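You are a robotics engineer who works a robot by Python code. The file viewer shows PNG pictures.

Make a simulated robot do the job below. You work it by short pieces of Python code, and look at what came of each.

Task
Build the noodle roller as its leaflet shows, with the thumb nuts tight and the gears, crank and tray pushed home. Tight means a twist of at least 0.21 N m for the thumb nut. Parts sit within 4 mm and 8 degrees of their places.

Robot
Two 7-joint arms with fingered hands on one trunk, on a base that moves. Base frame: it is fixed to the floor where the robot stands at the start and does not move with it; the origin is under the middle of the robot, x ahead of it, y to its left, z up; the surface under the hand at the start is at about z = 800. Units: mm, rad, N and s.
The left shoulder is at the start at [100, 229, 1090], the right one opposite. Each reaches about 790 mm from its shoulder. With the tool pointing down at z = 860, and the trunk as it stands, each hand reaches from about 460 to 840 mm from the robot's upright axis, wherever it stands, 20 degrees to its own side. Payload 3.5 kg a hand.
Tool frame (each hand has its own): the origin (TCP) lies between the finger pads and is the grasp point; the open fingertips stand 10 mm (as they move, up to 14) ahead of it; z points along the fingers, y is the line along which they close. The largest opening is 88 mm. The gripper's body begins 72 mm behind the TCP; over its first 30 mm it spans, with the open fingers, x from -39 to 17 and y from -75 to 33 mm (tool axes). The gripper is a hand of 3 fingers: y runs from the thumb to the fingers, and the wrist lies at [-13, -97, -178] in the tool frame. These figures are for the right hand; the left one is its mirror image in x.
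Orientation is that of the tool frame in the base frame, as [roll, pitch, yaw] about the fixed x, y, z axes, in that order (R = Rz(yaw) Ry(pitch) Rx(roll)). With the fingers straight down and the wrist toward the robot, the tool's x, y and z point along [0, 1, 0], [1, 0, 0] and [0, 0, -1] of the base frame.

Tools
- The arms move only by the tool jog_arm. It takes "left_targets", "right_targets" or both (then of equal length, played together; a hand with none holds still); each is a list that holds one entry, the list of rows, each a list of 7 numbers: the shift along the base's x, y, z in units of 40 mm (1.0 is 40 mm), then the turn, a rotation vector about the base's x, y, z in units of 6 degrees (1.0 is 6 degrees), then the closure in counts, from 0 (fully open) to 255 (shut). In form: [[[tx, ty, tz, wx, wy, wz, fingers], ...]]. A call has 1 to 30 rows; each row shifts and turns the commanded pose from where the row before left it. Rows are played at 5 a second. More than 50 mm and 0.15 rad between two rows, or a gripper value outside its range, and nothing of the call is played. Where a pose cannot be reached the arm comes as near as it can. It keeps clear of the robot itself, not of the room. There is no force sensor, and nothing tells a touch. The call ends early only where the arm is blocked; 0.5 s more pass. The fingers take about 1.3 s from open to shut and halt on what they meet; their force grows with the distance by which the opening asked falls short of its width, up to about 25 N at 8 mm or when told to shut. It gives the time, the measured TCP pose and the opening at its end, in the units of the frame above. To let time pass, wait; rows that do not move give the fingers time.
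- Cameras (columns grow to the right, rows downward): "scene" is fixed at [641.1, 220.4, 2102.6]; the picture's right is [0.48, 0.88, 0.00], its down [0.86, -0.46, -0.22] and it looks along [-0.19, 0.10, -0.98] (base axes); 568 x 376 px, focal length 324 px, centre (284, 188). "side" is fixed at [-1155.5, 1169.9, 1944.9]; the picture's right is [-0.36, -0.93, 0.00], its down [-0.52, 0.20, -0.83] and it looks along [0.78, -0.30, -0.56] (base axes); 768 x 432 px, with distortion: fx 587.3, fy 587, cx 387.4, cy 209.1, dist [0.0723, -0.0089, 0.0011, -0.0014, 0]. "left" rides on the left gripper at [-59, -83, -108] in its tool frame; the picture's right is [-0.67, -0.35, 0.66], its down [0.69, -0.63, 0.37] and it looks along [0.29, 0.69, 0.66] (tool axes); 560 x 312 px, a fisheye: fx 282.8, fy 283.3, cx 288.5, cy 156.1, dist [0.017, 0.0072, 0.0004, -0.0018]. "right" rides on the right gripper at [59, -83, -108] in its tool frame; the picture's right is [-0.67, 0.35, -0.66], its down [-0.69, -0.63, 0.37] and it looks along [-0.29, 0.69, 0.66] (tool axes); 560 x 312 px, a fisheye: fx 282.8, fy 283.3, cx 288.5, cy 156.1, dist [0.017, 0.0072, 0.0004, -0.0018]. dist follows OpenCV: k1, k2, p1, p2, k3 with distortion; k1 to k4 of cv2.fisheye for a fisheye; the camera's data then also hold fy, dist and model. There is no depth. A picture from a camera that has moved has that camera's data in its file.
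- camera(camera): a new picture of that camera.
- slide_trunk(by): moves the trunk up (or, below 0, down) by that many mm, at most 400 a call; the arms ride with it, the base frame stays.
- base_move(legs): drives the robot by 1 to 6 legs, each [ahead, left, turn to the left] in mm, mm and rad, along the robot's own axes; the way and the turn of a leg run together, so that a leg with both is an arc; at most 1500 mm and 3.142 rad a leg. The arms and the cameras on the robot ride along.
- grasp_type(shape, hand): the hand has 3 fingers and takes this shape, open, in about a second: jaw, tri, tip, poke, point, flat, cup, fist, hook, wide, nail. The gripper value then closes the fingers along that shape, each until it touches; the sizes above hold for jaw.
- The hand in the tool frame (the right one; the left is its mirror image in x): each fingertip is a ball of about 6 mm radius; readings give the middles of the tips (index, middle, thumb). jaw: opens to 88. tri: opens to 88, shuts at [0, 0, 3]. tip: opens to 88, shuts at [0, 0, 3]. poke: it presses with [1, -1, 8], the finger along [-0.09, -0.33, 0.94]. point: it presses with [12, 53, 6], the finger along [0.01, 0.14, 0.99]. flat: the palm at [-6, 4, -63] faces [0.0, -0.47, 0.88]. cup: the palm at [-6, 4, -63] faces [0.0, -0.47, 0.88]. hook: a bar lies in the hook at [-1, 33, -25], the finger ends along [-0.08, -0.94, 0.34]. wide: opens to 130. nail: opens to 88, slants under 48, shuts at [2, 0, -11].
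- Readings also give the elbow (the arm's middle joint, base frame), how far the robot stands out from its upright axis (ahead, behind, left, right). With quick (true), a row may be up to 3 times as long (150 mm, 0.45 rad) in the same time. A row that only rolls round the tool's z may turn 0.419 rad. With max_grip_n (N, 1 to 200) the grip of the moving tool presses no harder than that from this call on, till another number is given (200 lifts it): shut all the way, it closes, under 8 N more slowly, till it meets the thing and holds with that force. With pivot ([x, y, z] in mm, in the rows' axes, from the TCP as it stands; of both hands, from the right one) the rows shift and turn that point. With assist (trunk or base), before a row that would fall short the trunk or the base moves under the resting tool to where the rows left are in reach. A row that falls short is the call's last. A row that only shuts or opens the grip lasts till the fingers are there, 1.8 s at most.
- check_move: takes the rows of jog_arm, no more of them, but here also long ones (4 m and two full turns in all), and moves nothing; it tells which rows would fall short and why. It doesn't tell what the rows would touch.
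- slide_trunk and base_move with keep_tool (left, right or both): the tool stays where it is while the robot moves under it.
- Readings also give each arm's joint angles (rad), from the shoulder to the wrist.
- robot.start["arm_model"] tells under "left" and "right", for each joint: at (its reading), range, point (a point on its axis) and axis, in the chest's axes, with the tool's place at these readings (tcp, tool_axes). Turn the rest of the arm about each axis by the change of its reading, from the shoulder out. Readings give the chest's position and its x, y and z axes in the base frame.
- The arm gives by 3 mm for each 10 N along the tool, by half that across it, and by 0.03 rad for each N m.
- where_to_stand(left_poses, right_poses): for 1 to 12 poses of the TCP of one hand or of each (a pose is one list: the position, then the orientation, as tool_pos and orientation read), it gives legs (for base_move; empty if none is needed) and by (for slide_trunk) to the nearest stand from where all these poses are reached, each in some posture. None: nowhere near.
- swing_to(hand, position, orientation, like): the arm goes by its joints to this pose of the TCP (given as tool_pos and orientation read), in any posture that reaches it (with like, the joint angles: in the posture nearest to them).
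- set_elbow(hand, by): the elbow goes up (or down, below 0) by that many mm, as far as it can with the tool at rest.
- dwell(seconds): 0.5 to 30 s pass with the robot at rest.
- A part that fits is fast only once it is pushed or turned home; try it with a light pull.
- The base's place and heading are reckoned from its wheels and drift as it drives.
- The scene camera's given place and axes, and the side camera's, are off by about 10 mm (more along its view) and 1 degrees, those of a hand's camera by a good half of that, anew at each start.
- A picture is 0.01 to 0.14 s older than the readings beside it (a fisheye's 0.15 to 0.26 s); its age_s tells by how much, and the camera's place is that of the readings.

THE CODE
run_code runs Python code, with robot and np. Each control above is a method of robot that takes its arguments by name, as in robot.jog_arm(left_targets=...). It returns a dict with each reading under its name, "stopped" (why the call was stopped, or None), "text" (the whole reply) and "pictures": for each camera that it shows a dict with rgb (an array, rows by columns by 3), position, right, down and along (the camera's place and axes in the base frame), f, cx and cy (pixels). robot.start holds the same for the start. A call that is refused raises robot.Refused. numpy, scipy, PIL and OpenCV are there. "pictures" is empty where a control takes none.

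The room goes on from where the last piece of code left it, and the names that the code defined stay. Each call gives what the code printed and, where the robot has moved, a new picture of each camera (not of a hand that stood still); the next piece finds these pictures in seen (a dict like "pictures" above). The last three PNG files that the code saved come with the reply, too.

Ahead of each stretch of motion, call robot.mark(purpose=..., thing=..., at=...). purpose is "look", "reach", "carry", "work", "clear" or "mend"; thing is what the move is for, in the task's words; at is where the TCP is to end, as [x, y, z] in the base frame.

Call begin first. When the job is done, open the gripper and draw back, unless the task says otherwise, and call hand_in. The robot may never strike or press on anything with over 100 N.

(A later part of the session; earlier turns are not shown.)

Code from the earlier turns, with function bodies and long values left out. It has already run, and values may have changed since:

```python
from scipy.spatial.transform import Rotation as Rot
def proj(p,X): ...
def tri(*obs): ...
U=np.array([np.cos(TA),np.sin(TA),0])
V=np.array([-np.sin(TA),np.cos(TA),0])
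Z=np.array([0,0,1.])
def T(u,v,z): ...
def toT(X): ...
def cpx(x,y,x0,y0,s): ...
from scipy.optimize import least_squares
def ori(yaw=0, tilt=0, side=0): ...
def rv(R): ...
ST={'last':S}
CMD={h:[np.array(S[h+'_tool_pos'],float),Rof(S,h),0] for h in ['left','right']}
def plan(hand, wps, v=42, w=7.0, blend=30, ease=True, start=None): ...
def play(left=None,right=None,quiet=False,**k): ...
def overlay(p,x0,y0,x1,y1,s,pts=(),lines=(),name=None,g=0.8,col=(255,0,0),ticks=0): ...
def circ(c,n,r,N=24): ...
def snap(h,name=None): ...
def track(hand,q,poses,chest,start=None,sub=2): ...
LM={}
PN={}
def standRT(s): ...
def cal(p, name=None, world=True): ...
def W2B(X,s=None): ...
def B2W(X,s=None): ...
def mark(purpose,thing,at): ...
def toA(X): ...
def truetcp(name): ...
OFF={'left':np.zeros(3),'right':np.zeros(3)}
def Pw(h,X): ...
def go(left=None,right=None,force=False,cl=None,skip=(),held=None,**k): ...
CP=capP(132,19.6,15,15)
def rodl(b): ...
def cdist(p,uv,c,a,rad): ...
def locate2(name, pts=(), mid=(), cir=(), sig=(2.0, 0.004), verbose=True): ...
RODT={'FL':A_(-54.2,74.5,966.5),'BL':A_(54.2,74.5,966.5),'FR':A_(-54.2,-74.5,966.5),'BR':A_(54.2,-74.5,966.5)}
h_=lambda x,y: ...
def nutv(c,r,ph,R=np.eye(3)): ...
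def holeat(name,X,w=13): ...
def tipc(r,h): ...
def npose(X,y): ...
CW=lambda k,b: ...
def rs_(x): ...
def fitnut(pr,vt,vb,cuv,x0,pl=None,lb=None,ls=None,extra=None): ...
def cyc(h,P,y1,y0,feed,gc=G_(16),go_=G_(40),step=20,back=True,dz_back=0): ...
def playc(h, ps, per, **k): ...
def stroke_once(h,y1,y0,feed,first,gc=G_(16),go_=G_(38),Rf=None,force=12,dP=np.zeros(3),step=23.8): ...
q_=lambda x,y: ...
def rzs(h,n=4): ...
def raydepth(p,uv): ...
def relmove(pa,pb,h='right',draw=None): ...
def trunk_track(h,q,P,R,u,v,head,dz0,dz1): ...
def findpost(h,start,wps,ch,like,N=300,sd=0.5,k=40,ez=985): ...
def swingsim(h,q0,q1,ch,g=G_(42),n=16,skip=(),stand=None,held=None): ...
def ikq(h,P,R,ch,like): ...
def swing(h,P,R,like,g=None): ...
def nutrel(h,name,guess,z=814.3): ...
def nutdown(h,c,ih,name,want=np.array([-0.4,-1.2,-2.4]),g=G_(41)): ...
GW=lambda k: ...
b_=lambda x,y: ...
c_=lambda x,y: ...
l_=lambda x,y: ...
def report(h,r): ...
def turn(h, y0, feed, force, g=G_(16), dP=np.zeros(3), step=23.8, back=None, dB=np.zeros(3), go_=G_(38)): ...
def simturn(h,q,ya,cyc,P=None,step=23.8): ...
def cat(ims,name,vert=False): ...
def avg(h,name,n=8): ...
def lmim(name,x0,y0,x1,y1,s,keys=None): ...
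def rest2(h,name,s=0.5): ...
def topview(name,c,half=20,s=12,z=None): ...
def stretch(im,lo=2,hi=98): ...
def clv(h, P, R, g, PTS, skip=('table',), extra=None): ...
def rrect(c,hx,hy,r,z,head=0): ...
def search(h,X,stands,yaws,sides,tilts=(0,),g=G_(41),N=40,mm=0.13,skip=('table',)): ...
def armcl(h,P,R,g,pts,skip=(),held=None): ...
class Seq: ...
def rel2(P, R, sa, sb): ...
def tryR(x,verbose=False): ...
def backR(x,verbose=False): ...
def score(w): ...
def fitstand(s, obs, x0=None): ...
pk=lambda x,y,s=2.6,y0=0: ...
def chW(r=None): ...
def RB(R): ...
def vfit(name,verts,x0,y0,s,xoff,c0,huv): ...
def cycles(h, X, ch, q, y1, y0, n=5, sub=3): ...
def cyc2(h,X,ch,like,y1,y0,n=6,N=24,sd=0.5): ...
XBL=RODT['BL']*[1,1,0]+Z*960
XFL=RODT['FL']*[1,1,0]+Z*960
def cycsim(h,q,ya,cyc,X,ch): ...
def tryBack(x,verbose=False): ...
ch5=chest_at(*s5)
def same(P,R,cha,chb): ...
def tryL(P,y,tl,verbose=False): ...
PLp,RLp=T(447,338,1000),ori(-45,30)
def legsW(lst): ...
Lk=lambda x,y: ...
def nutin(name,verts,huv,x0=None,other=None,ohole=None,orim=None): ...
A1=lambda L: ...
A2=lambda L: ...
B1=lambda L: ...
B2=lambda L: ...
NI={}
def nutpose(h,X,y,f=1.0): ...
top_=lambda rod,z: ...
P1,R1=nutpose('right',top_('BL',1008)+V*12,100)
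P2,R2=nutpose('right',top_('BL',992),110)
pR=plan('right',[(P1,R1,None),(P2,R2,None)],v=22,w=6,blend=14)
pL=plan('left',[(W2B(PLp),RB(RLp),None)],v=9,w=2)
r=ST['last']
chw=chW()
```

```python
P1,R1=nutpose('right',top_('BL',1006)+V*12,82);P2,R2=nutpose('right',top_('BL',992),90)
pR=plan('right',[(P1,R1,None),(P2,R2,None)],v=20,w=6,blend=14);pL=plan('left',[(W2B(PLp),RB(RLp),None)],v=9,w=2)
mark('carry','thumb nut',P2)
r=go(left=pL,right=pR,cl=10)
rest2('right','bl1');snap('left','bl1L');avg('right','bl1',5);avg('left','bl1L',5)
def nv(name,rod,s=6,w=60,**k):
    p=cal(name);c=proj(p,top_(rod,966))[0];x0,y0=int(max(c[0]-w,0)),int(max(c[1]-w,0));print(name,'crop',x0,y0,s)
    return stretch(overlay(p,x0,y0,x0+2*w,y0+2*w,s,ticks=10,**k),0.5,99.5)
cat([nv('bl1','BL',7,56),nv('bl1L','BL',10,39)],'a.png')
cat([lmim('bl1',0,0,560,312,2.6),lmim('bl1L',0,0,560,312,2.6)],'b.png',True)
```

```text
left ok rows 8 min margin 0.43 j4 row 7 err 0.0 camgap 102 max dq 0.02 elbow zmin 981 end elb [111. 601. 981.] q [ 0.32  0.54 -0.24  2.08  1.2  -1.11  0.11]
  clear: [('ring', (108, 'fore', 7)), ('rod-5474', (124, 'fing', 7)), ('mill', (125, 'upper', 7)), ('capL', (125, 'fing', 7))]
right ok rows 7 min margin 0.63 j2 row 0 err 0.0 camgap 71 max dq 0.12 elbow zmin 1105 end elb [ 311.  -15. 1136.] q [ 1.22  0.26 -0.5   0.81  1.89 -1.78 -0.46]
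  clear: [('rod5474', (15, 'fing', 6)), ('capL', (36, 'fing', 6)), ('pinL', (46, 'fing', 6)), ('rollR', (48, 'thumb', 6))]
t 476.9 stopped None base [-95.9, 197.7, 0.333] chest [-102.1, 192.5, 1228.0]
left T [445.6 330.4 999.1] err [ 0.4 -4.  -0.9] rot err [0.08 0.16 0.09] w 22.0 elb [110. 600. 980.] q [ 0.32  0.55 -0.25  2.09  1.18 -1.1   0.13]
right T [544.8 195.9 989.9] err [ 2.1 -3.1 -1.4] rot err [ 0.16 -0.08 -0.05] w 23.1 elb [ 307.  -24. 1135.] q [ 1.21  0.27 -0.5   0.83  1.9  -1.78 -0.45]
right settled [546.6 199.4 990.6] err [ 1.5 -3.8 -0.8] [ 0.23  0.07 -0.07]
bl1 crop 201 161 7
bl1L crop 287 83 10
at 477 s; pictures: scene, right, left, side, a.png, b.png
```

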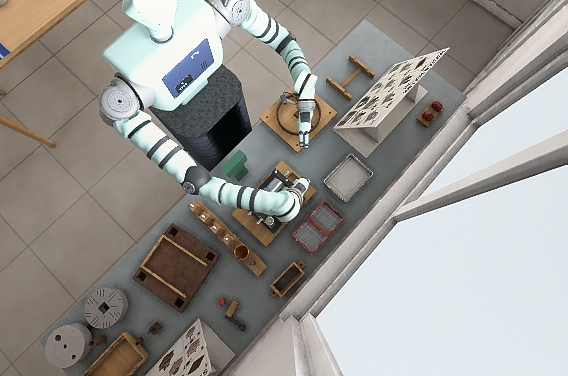

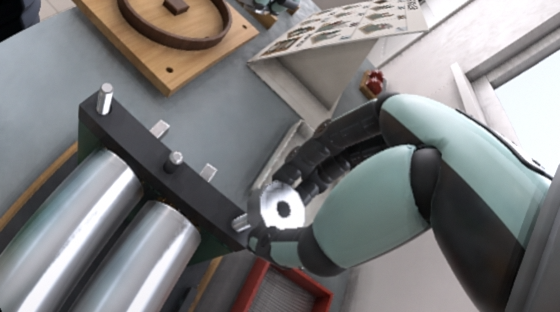

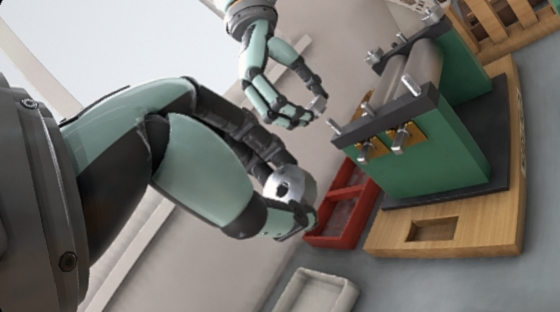

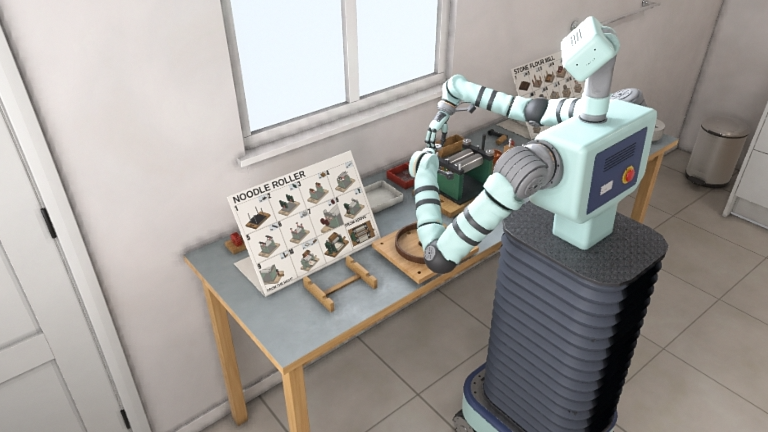

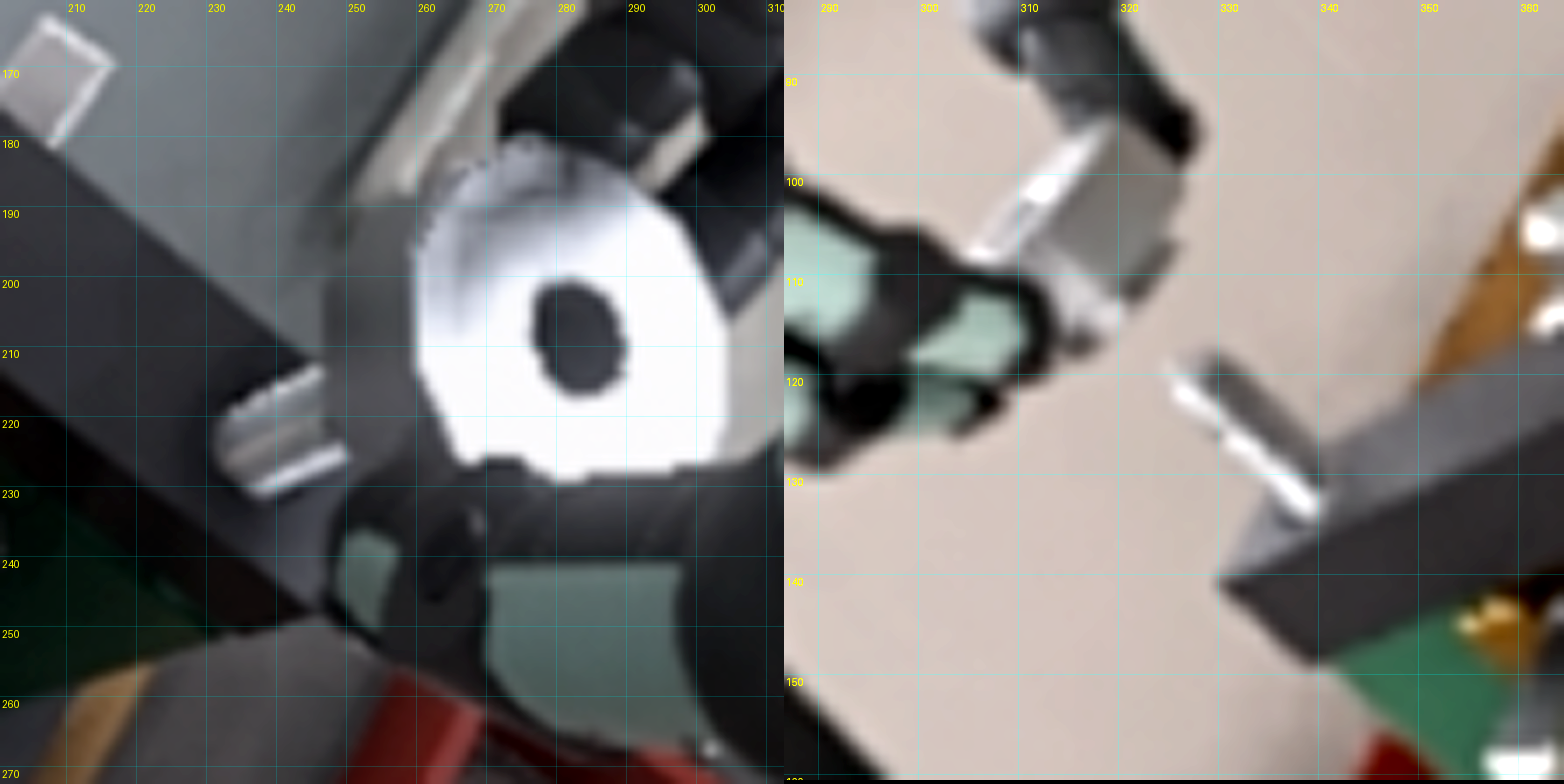

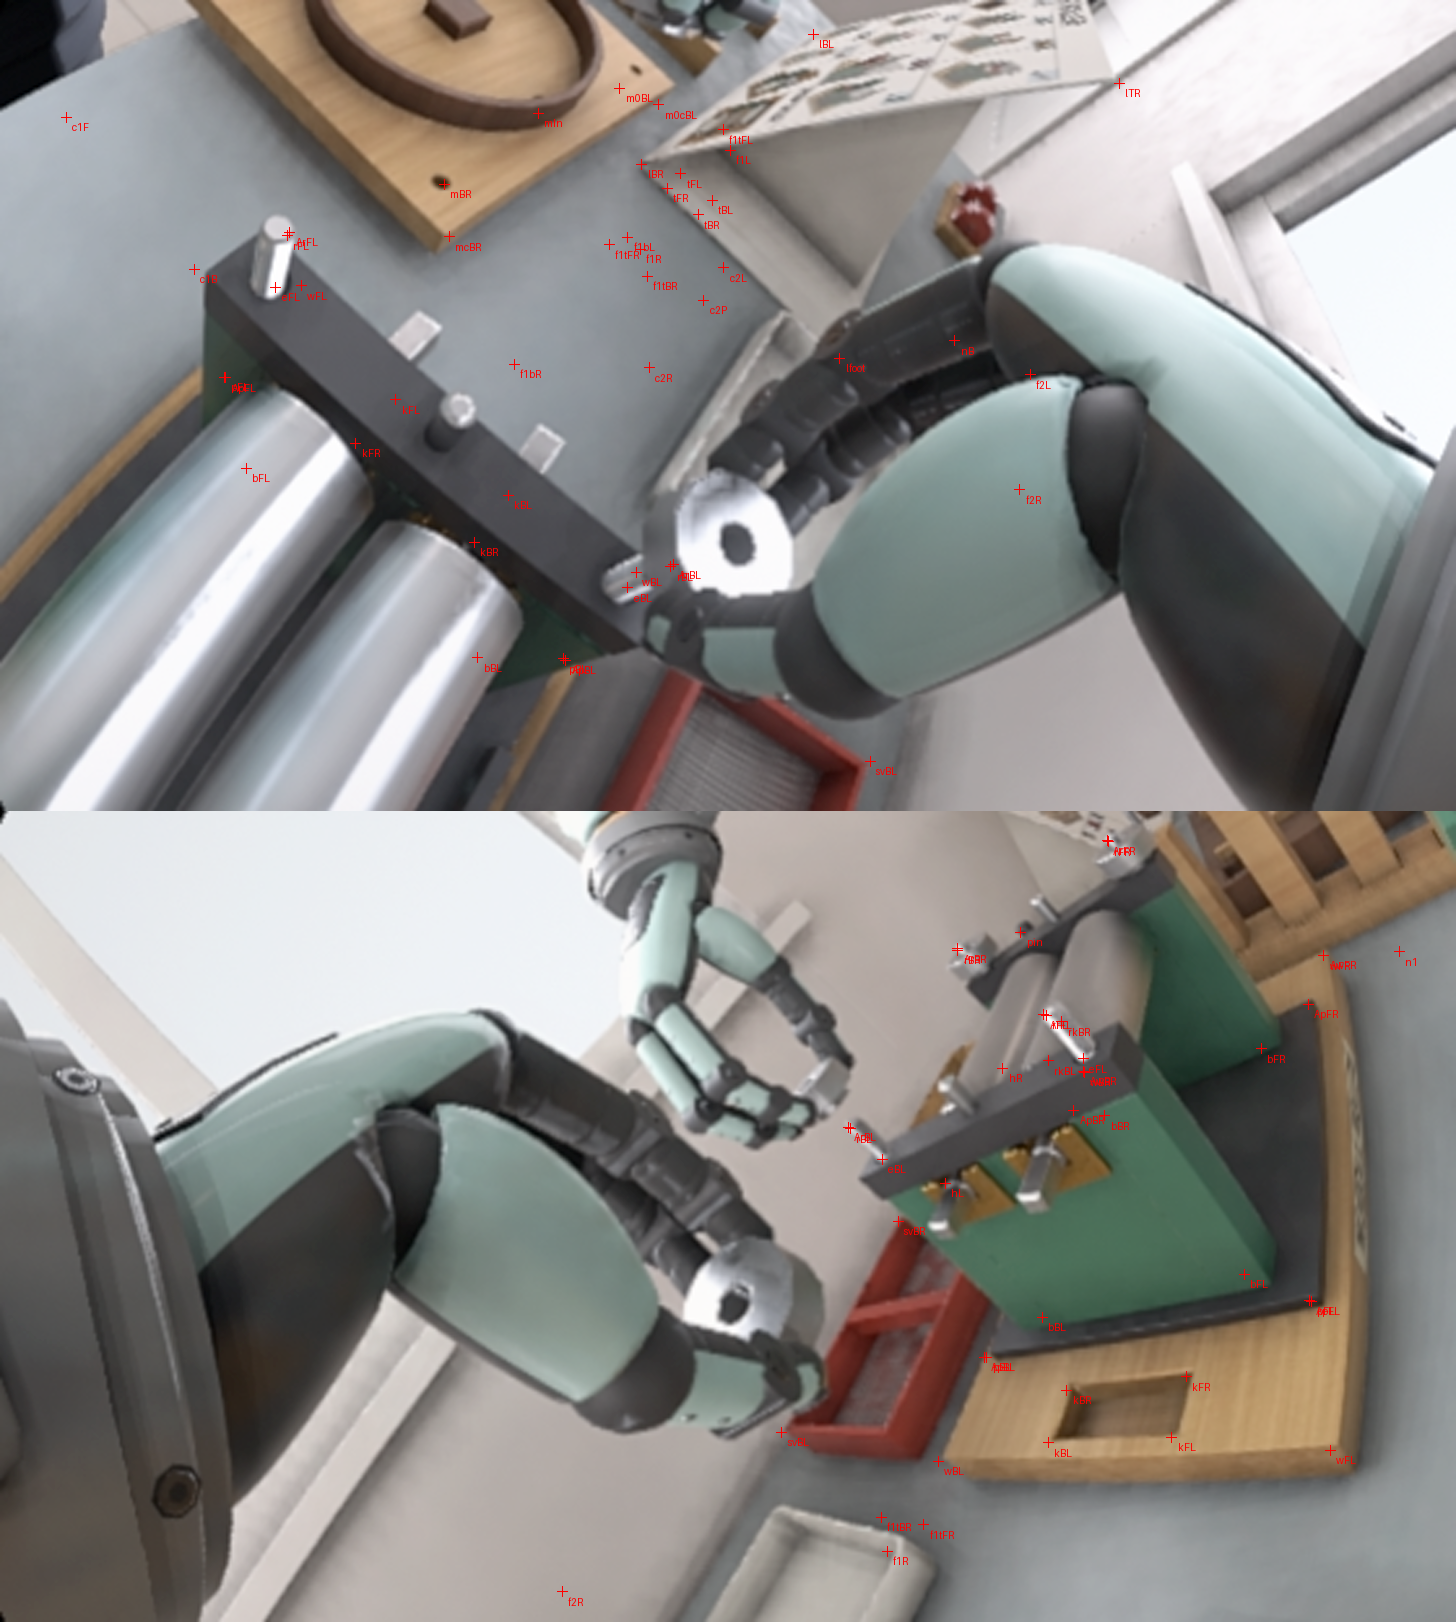

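```python
cat([stretch(overlay(cal('bl1'),70,70,130,125,10,ticks=10)),stretch(overlay(cal('bl1'),150,135,205,185,10,ticks=10))],'a.png')
cat([stretch(overlay(cal('bl1L'),350,65,445,125,10,ticks=10),0.5,99.9)],'b.png')
print(CP)
```

```text
{'FR': array([-66. ,  -9.8,   0. ]), 'FL': array([-66. ,   9.8,   0. ]), 'FLb': array([-66. ,   9.8, -15. ]), 'FRb': array([-66. ,  -9.8, -15. ]), 'BR': array([66. , -9.8,  0. ]), 'BL': array([66. ,  9.8,  0. ]), 'BLb': array([ 66. ,   9.8, -15. ]), 'BRb': array([ 66. ,  -9.8, -15. ]), 'hF': array([-54.2,   0. ,   0. ]), 'hB': array([54.2,  0. ,  0. ]), 'pin': array([ 0,  0, 15])}
at 477 s; pictures: a.png, b.png
```

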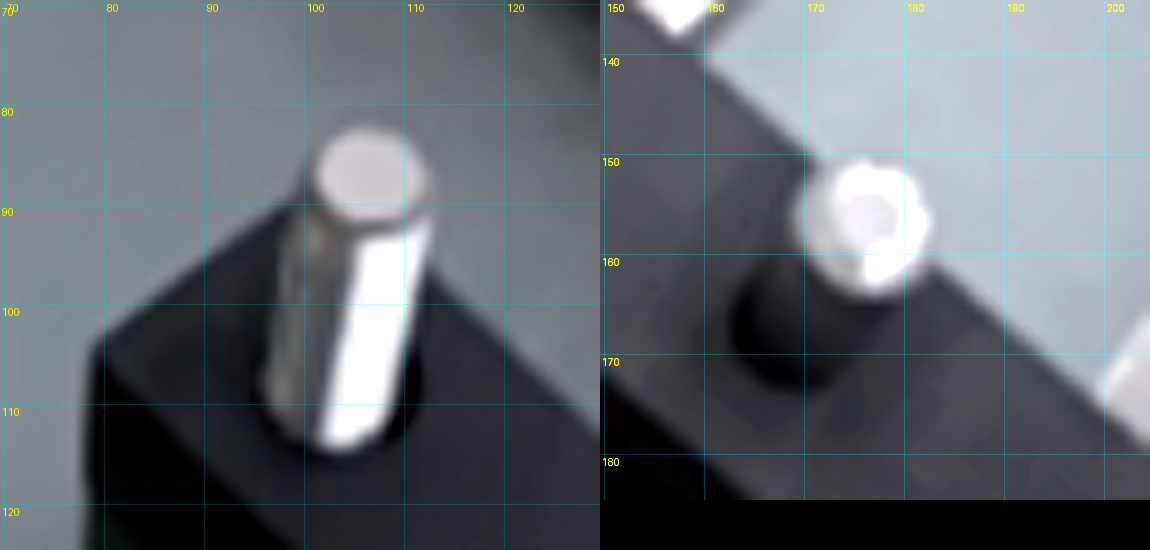

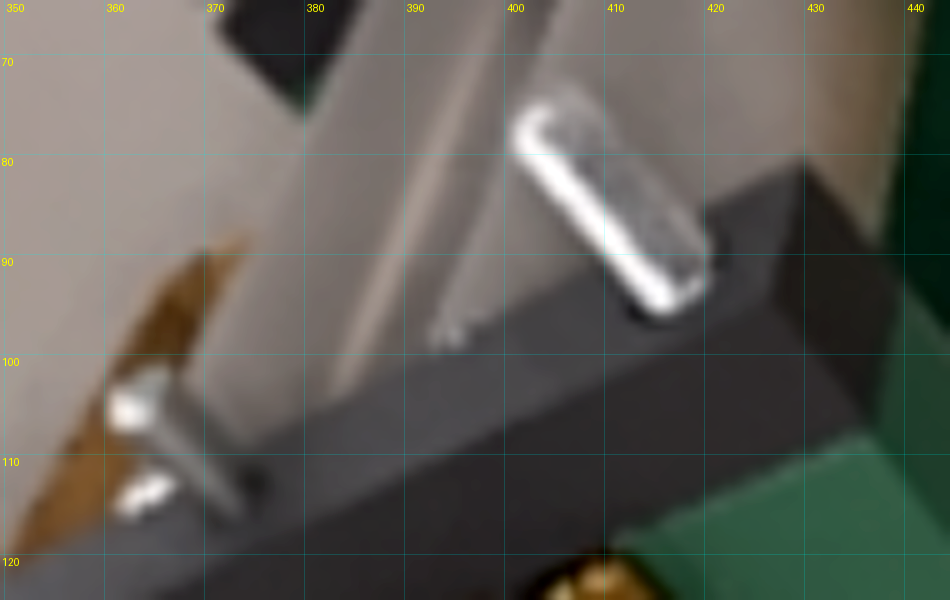

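```python
a1=lambda x,y:np.array(cpx(x,y,201,161,7));a2=lambda x,y:np.array(cpx(x-784,y,287,83,10));aa=np.array
bL=74.5
locate2('bl1',pts=[(RODT['FL'],aa([106.5,87.]),1),(CW('pin',bL),aa([176.5,156.3]),0.7),(CW('FR',bL),aa([79,104.5]),0.5),(CW('BR',bL),a1(322,613),0.4),(LM['mBR'],pk(441,181),0.3),(LM['lBR'],pk(638,163),0.3),(LM['svBL'],pk(865,768),0.3)],
 mid=[(a1(232,407),a1(270,495),RODT['BL'],Z),(a1(318,366),a1(347,461),RODT['BL'],Z)],sig=(3,0.005))
locate2('bl1L',pts=[(RODT['BL'],aa([327.2,119.8]),0.6),(RODT['FL'],aa([404.3,75.5]),0.6),(CW('BL',bL),aa([329.7,140.7]),0.6),(CW('FR',bL),aa([430,80.]),0.5),(CW('FL',bL),aa([426.5,95.]),0.5),(LM['wBL'],Lk(943,1461),0.3),(LM['wFL'],Lk(1337,1450),0.3),(LM['kBL'],Lk(1053,1441),0.3),(LM['kFR'],Lk(1191,1375),0.3)],
 mid=[(a2(1168,392),a2(1225,355),RODT['BL'],Z),(a2(1275,497),a2(1322,448),RODT['BL'],Z)],sig=(3,0.005))
def nutworld(h,name):
    Pt,Rt=truetcp(name);it,iR=NI[h];c=Pt+Rt@it;ax=-(Rt@iR)[:,2];return c,ax
c,ax=nutworld('right','bl1');print('nut top',toA(c).round(2),'axis',np.degrees(toT(ax)[:2]).round(1),'bottom',toA(c-ax*15).round(2),'rod',toA(RODT['BL']).round(2))
def nutl2(c,ax): return [circ(c,ax,15,36),circ(c-ax*11,ax,15,36),circ(c-ax*15,ax,9,24),circ(c,ax,4.3,16)]
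cat([nv('bl1','BL',7,56,lines=nutl2(c,ax)+rodl(bL)),nv('bl1L','BL',10,39,lines=nutl2(c,ax)+rodl(bL))],'a.png')
```

```text
locate bl1 [ 1.9  0.8 -1.5] [-0.13  0.02 -0.01] [ 0.6 -0.2 -0.4  0.6 -0.5  0.  -0.1 -0.  -0.1  0.   0.1 -0.1  0.4 -0.7  0.4 -0.4]
locate bl1L [ 2.3 -0.2 -1.7] [ 0.05  0.   -0.2 ] [ 0.  -0.2 -0.7 -0.2  0.4  0.3  0.5  0.4  0.5 -0.2 -0.3 -0.3 -0.1 -0.3 -0.2 -0.1 -0.  -0.2 -0.2  0. ]
nut top [ 56.7   72.26 990.43] axis [ 0.  -0.3] bottom [ 56.69  72.36 975.43] rod [ 54.2  74.5 966.5]
bl1 crop 199 159 7
bl1L crop 288 80 10
at 477 s; pictures: a.png
```

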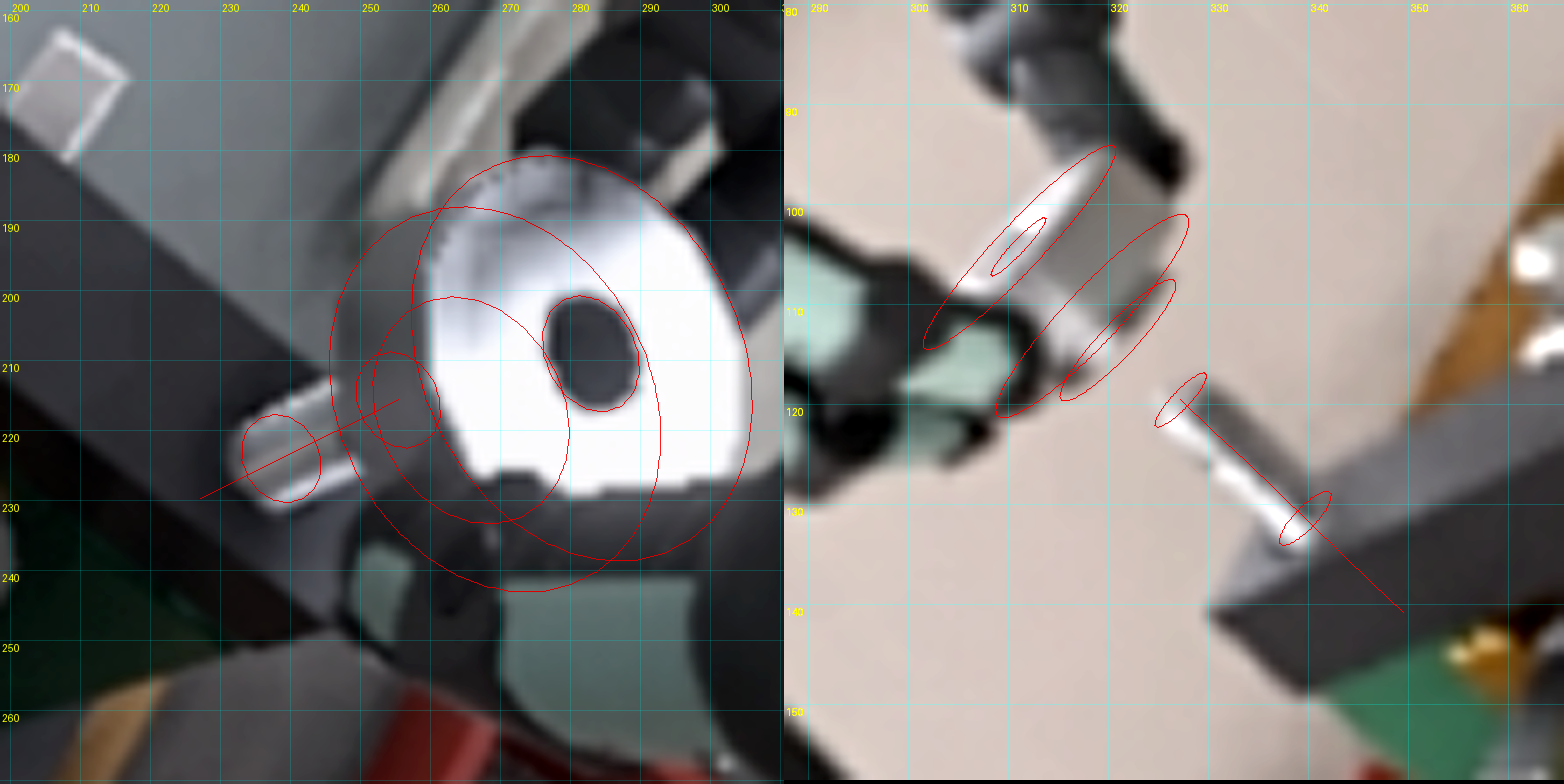

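```python
cat([stretch(overlay(cal(n),240,170,320,250,9,ticks=10,g=1.6)) for n in('s5R','bl1')],'a.png')
cat([stretch(overlay(cal(n),240,170,320,250,9,ticks=10)) for n in('nBd','s4R2')],'b.png')
```

```text
at 477 s; pictures: a.png, b.png
```

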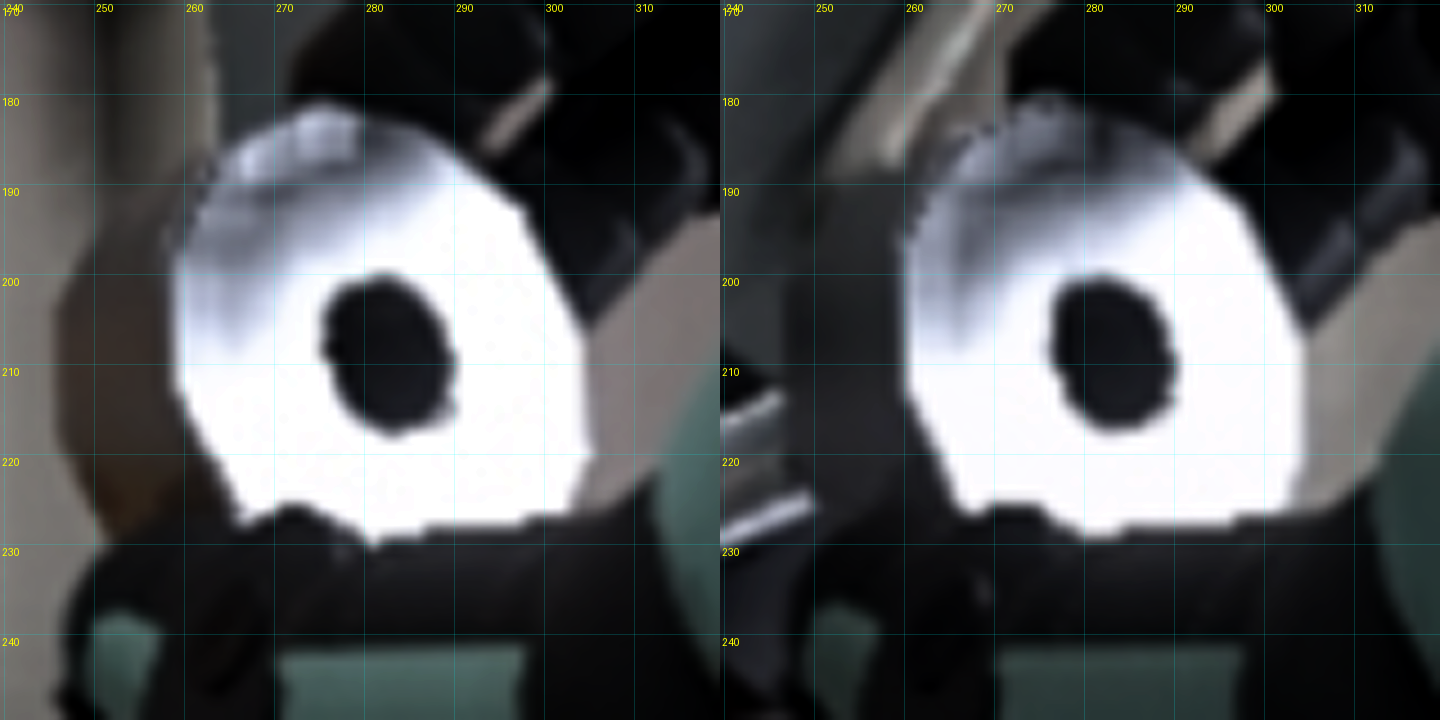

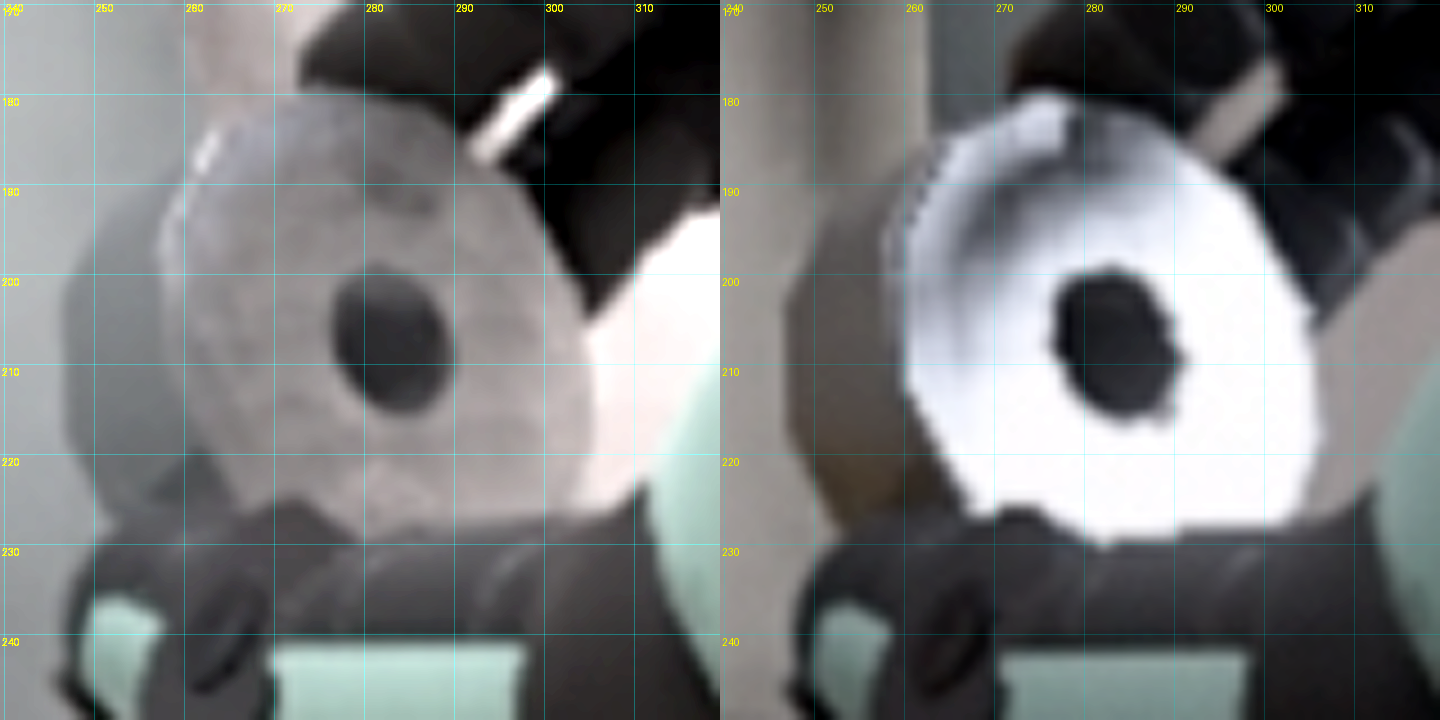

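```python
A3=lambda L:[cpx(x-720,y,240,170,9) for x,y in L];a3=lambda x,y:np.array(cpx(x-784,y,288,80,10))
ni=nutin('bl1',A3([(1045,93),(1150,127),(1243,205),(1305,335),(1306,450),(905,388),(903,235),(945,145)]),np.array(A3([(1113,355)])[0]))
ni2=nutin('bl1',A3([(1045,93),(1150,127),(1243,205),(1305,335),(1306,450),(905,388),(903,235),(945,145)]),np.array(A3([(1113,355)])[0]),other='bl1L',ohole=a3(1022,243),orim=[a3(1108,148),a3(955,283),a3(1000,225),a3(1060,172),a3(1040,252)])
NI['right']=ni;c,ax=nutworld('right','bl1');print('nut top',toA(c).round(2),'axis',np.degrees(toT(ax)[:2]).round(1),'bottom',toA(c-ax*15).round(2))
cat([nv('bl1','BL',7,56,lines=nutl2(c,ax)+rodl(bL)),nv('bl1L','BL',10,39,lines=nutl2(c,ax)+rodl(bL))],'a.png')
```

```text
bl1 in hand [-0.43 -0.82 -1.39] ph 14 tilt [ 1.5 -1. ] other off [0. 0. 0.] rms 0.46
bl1 in hand [-0.46 -0.76 -1.36] ph 14 tilt [ 2.  -1.8] other off [-0.4 -0.4  0.3] rms 0.44
nut top [ 56.76  72.29 990.61] axis [3.2 0.6] bottom [ 55.93  72.13 975.63]
bl1 crop 199 159 7
bl1L crop 288 80 10
at 477 s; pictures: a.png
```

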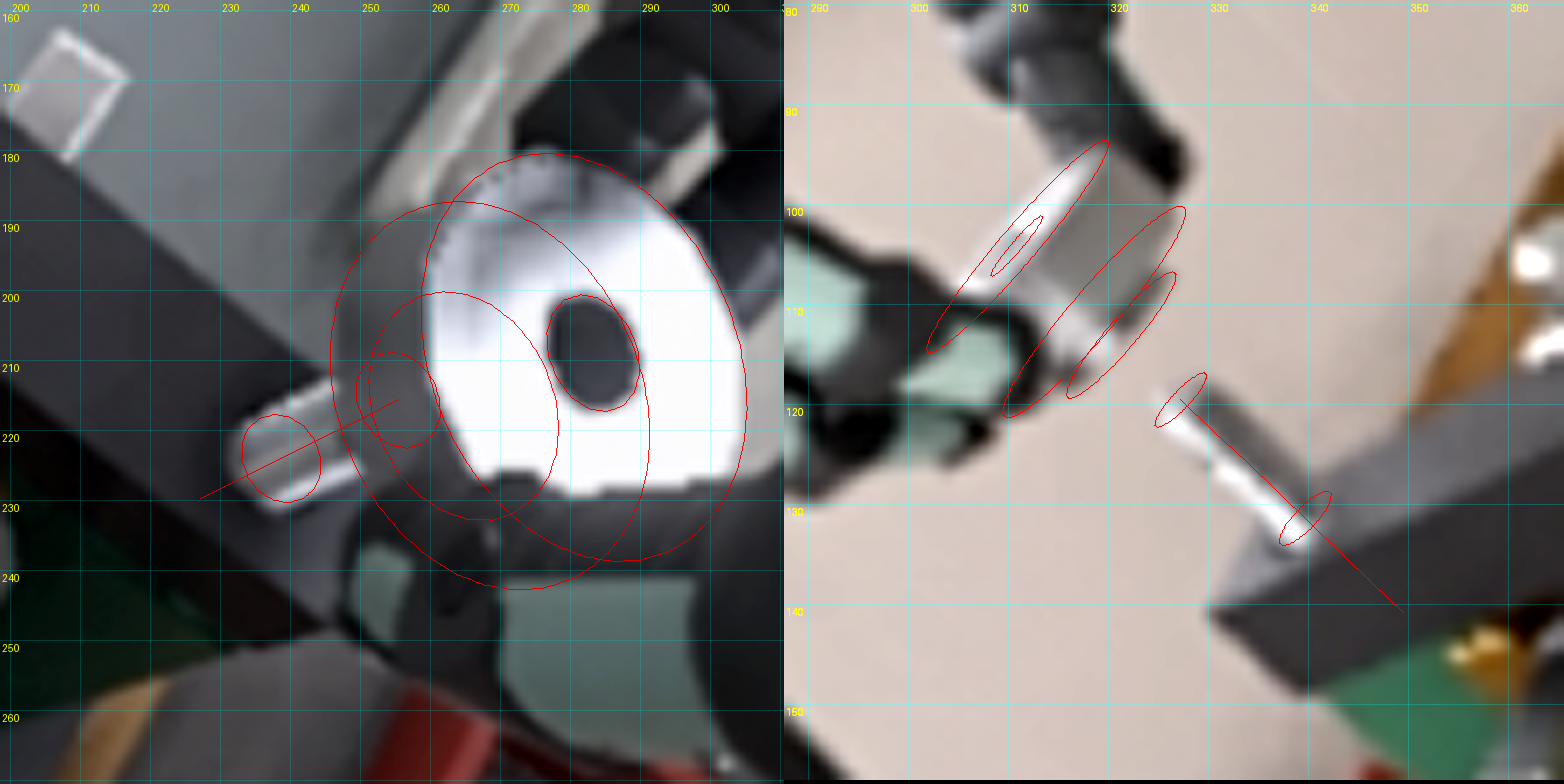

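```python
def nutmove(h,c,ax,X,ax2=Z):
    # move the held nut (top centre c, axis ax; world) to X, ax2
    w=np.cross(ax,ax2);D=Rot.from_rotvec(w/max(np.linalg.norm(w),1e-9)*np.arcsin(np.linalg.norm(w))).as_matrix()
    Rs,_=standRT(ST['stand']);P,R,g=CMD[h];it=NI[h][0];R2=Rs.T@D@Rs@R
    return P+Rs.T@(X-c)+R@it-R2@it,R2
NI['right']=(np.array([-0.45,-0.8,-1.38]),Rot.from_rotvec(np.radians([1.3,-1.2,0])).as_matrix());c,ax=nutworld('right','bl1')
P2,R2=nutmove('right',c,ax,top_('BL',983.5)+T(0.3,-0.6,0))
go(right=plan('right',[(P2,R2,None)],v=4,w=2,ease=False))
rest2('right','bl2');snap('left','bl2L');avg('right','bl2',5);avg('left','bl2L',5);PN['bl2L']=PN['bl1L'];PN['bl2']=PN['bl1']
c,ax=nutworld('right','bl2');print(toA(c).round(2))
cat([nv('bl2','BL',7,56),nv('bl2L','BL',10,39)],'a.png')
cat([stretch(overlay(cal('bl2'),70,60,130,115,10,ticks=10)),stretch(overlay(cal('bl2'),150,125,205,175,10,ticks=10))],'b.png')
```

```text
right ok rows 2 min margin 0.67 j2 row 0 err 0.1 camgap 73 max dq 0.05 elbow zmin 1122 end elb [ 306.  -25. 1122.] q [ 1.17  0.27 -0.5   0.9   1.84 -1.73 -0.47]
  clear: [('rod5474', (8, 'thumb', 1)), ('capL', (29, 'thumb', 1)), ('rollR', (41, 'thumb', 1)), ('pinL', (41, 'fing', 1))]
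t 478.1 stopped None base [-95.9, 197.7, 0.333] chest [-102.2, 192.3, 1228.0]
right T [540.7 198.1 983.9] err [ 0.3 -2.5 -0.3] rot err [ 0.12 -0.15 -0.06] w 23.1 elb [ 301.  -35. 1118.] q [ 1.15  0.29 -0.5   0.94  1.84 -1.73 -0.45]
right settled [543.6 201.1 984.1] err [ 0.8 -3.6 -0.2] [ 0.08 -0.14 -0.01]
[ 53.7   74.08 984.11]
bl2 crop 206 161 7
bl2L crop 288 80 10
at 479 s; pictures: scene, right, side, a.png, b.png
```

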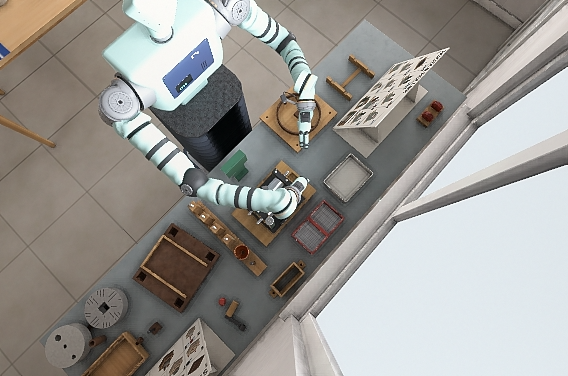

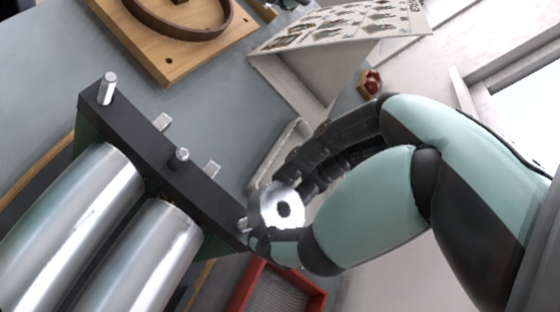

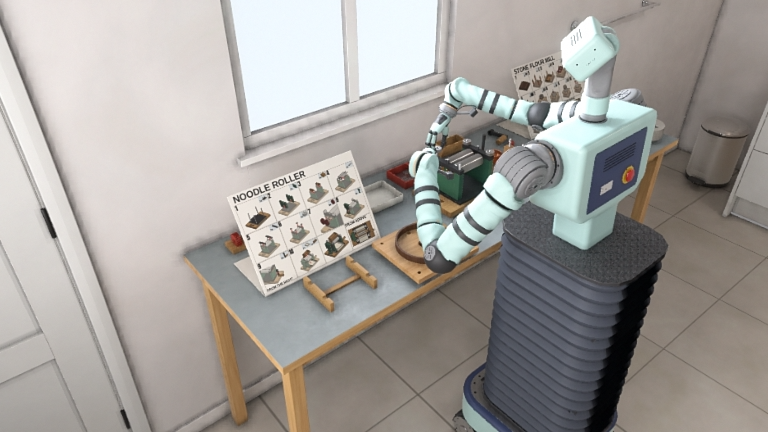

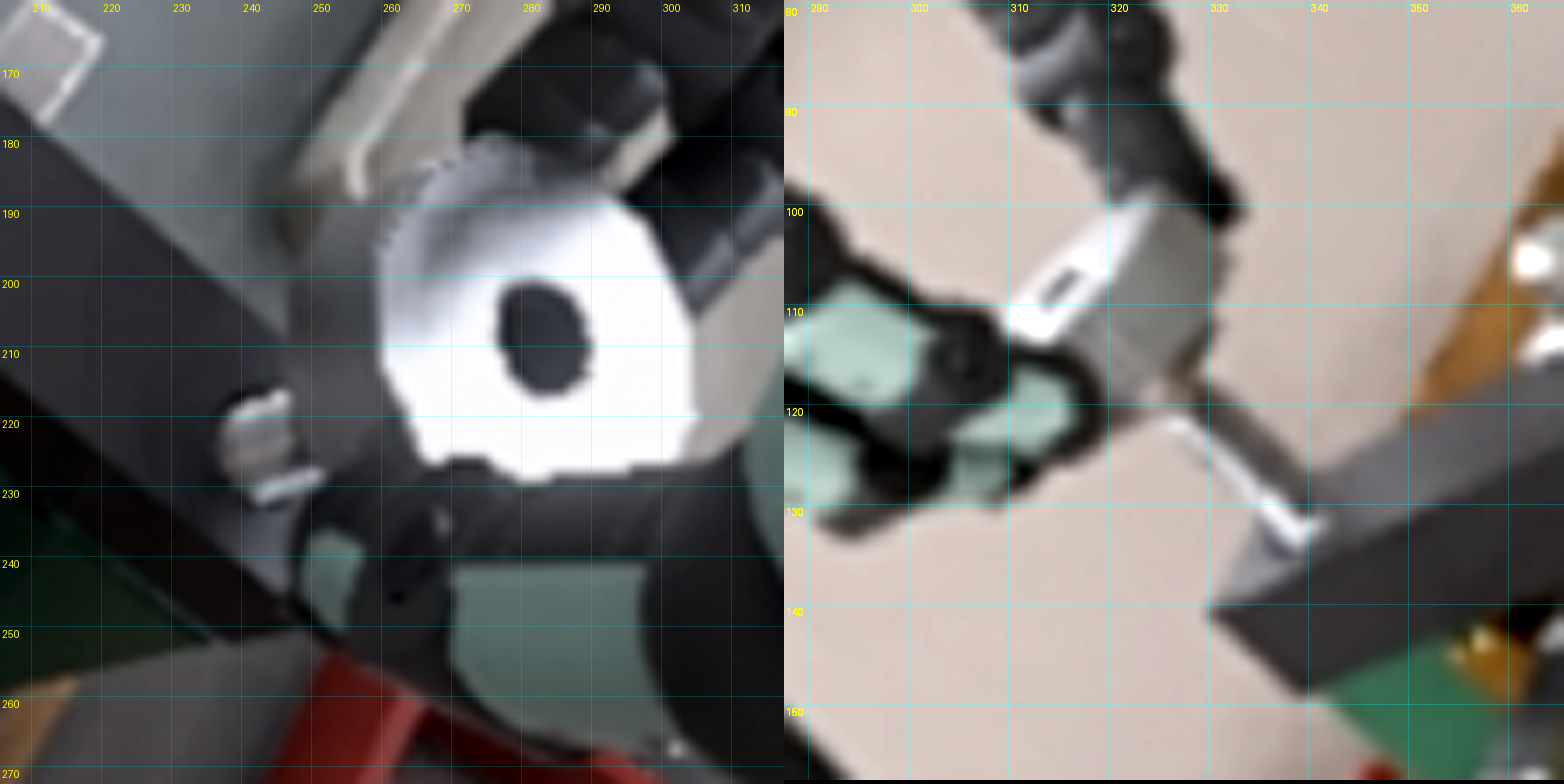

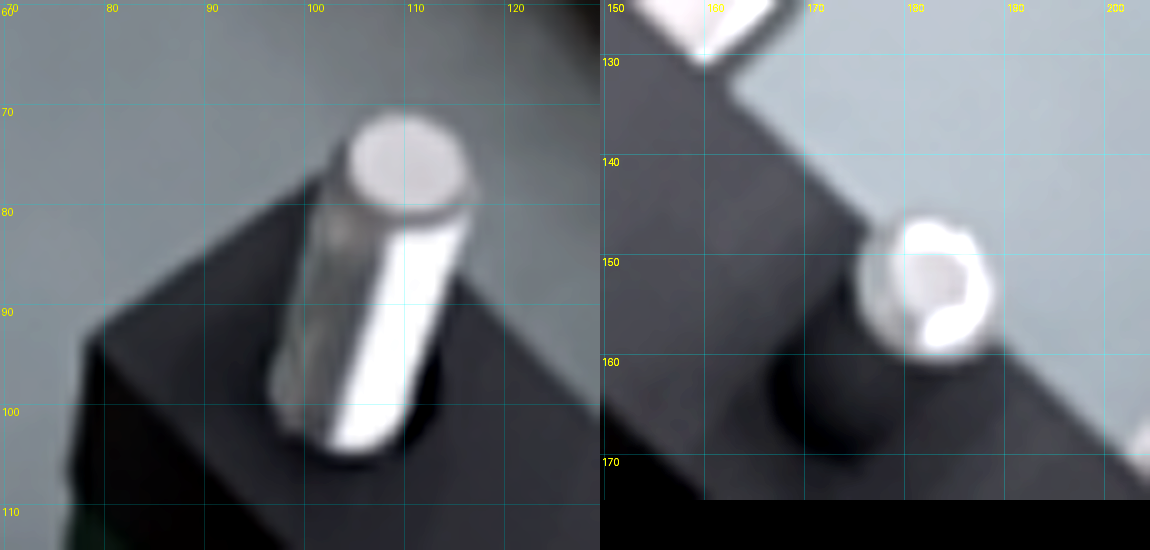

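```python
a1=lambda x,y:np.array(cpx(x,y,206,161,7))
locate2('bl2',pts=[(RODT['FL'],aa([110.3,75.8]),1),(CW('pin',bL),aa([183.1,152.8]),0.7),(CW('FR',bL),aa([78.3,93.5]),0.5)],mid=[(a1(240,402),a1(268,503),RODT['BL'],Z),(a1(283,387),a1(318,482),RODT['BL'],Z)],sig=(3,0.003))
c,ax=nutworld('right','bl2');print(toA(c).round(2),np.degrees(toT(ax)[:2]).round(1),toA(c-ax*15).round(2))
X,e=tri((cal('bl2'),a1(545,338)),(cal('bl2L'),a3(1063,288)));print(toA(X).round(2),e)
cat([nv('bl2','BL',7,56,lines=nutl2(c,ax)+rodl(bL)),nv('bl2L','BL',10,39,lines=nutl2(c,ax)+rodl(bL))],'a.png')
```

```text
locate bl2 [ 2.1  1.1 -1.6] [ 0.04 -0.06  0.14] [ 0.6 -0.2 -0.6  0.3 -0.2 -0.  -0.   0. ]
[ 53.94  73.91 983.76] [-0.1  0.3] [ 53.96  73.83 968.76]
[ 54.08  74.07 984.12] [0.4, 0.4]
bl2 crop 207 160 7
bl2L crop 288 80 10
at 479 s; pictures: a.png
```

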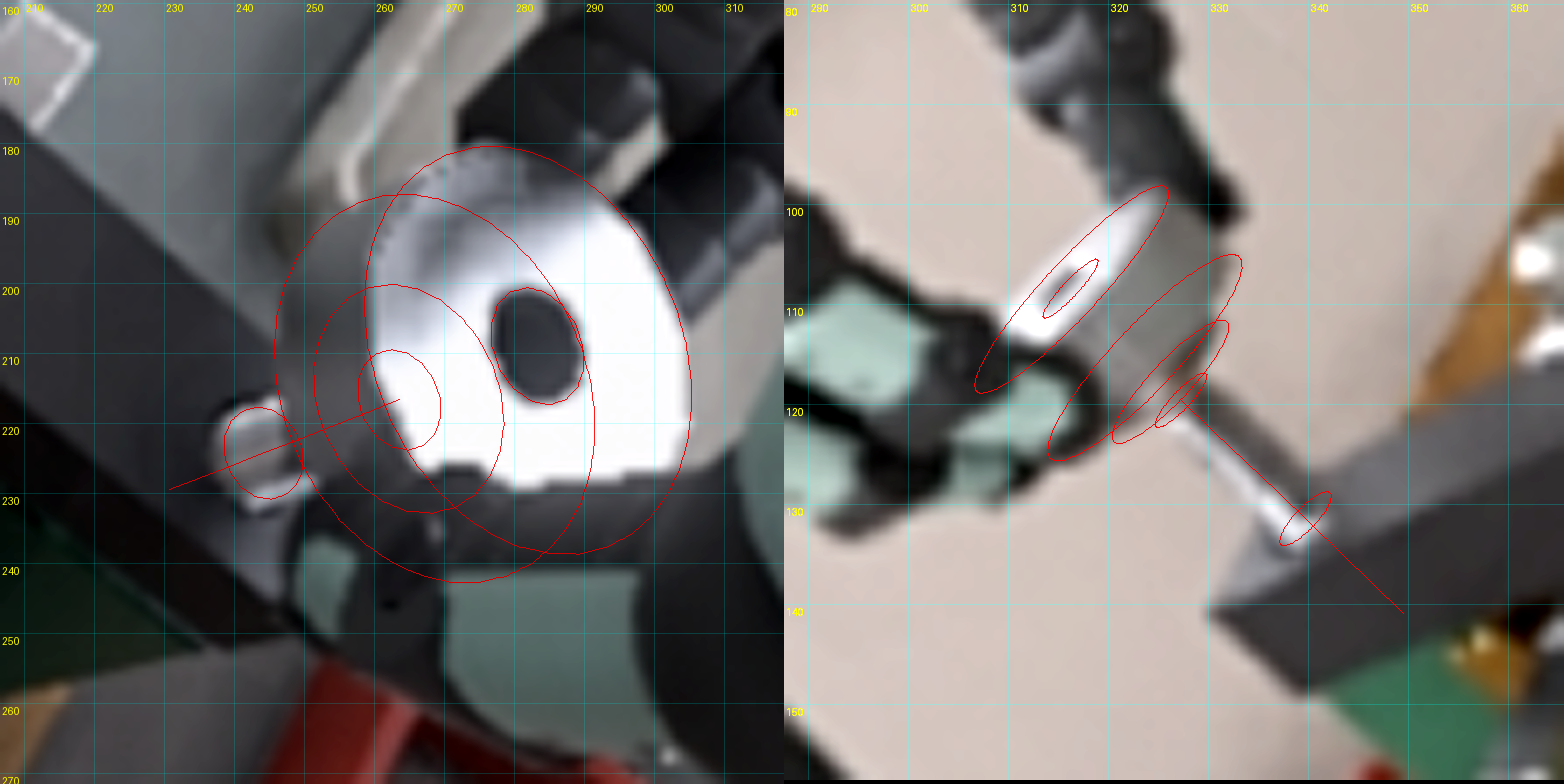

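```python
P,R,g=CMD['right'];Rv=RB(ori(90))
ps=[(P-Z*2.5,R,g),(P-Z*5.5,R,g),(P-Z*9,R,g)]+plan('right',[(P-Z*17.6,Rv,g)],start=[P-Z*9,R,g],v=3.5,ease=False)
r=play(right=ps);print(r['right_fingertips'])
rest2('right','bl3');snap('left','bl3L');PN['bl3L']=PN['bl1L'];PN['bl3']=PN['bl2']
c,ax=nutworld('right','bl3');print(toA(c).round(2))
cat([nv('bl3','BL',7,56),nv('bl3L','BL',10,39)],'a.png')
```

```text
t 480.1 stopped None base [-95.9, 197.7, 0.333] chest [-102.3, 192.8, 1228.0]
right T [541.4 197.4 965.2] err [ 1.  -3.2 -1.4] rot err [ 0.21 -0.   -0.08] w 23.6 elb [ 294.  -31. 1113.] q [ 1.13  0.28 -0.51  0.94  1.8  -1.7  -0.5 ]
[[4.7, 18.5, 2.1], [-9.3, 15.5, 3.6], [0.3, -19.5, 2.2]]
right settled [543.5 200.6 967.1] err [ 0.7 -4.1  0.5] [0.29 0.02 0.02]
[ 53.82  73.41 966.82]
bl3 crop 227 152 7
bl3L crop 288 80 10
at 481 s; pictures: scene, right, side, a.png
```

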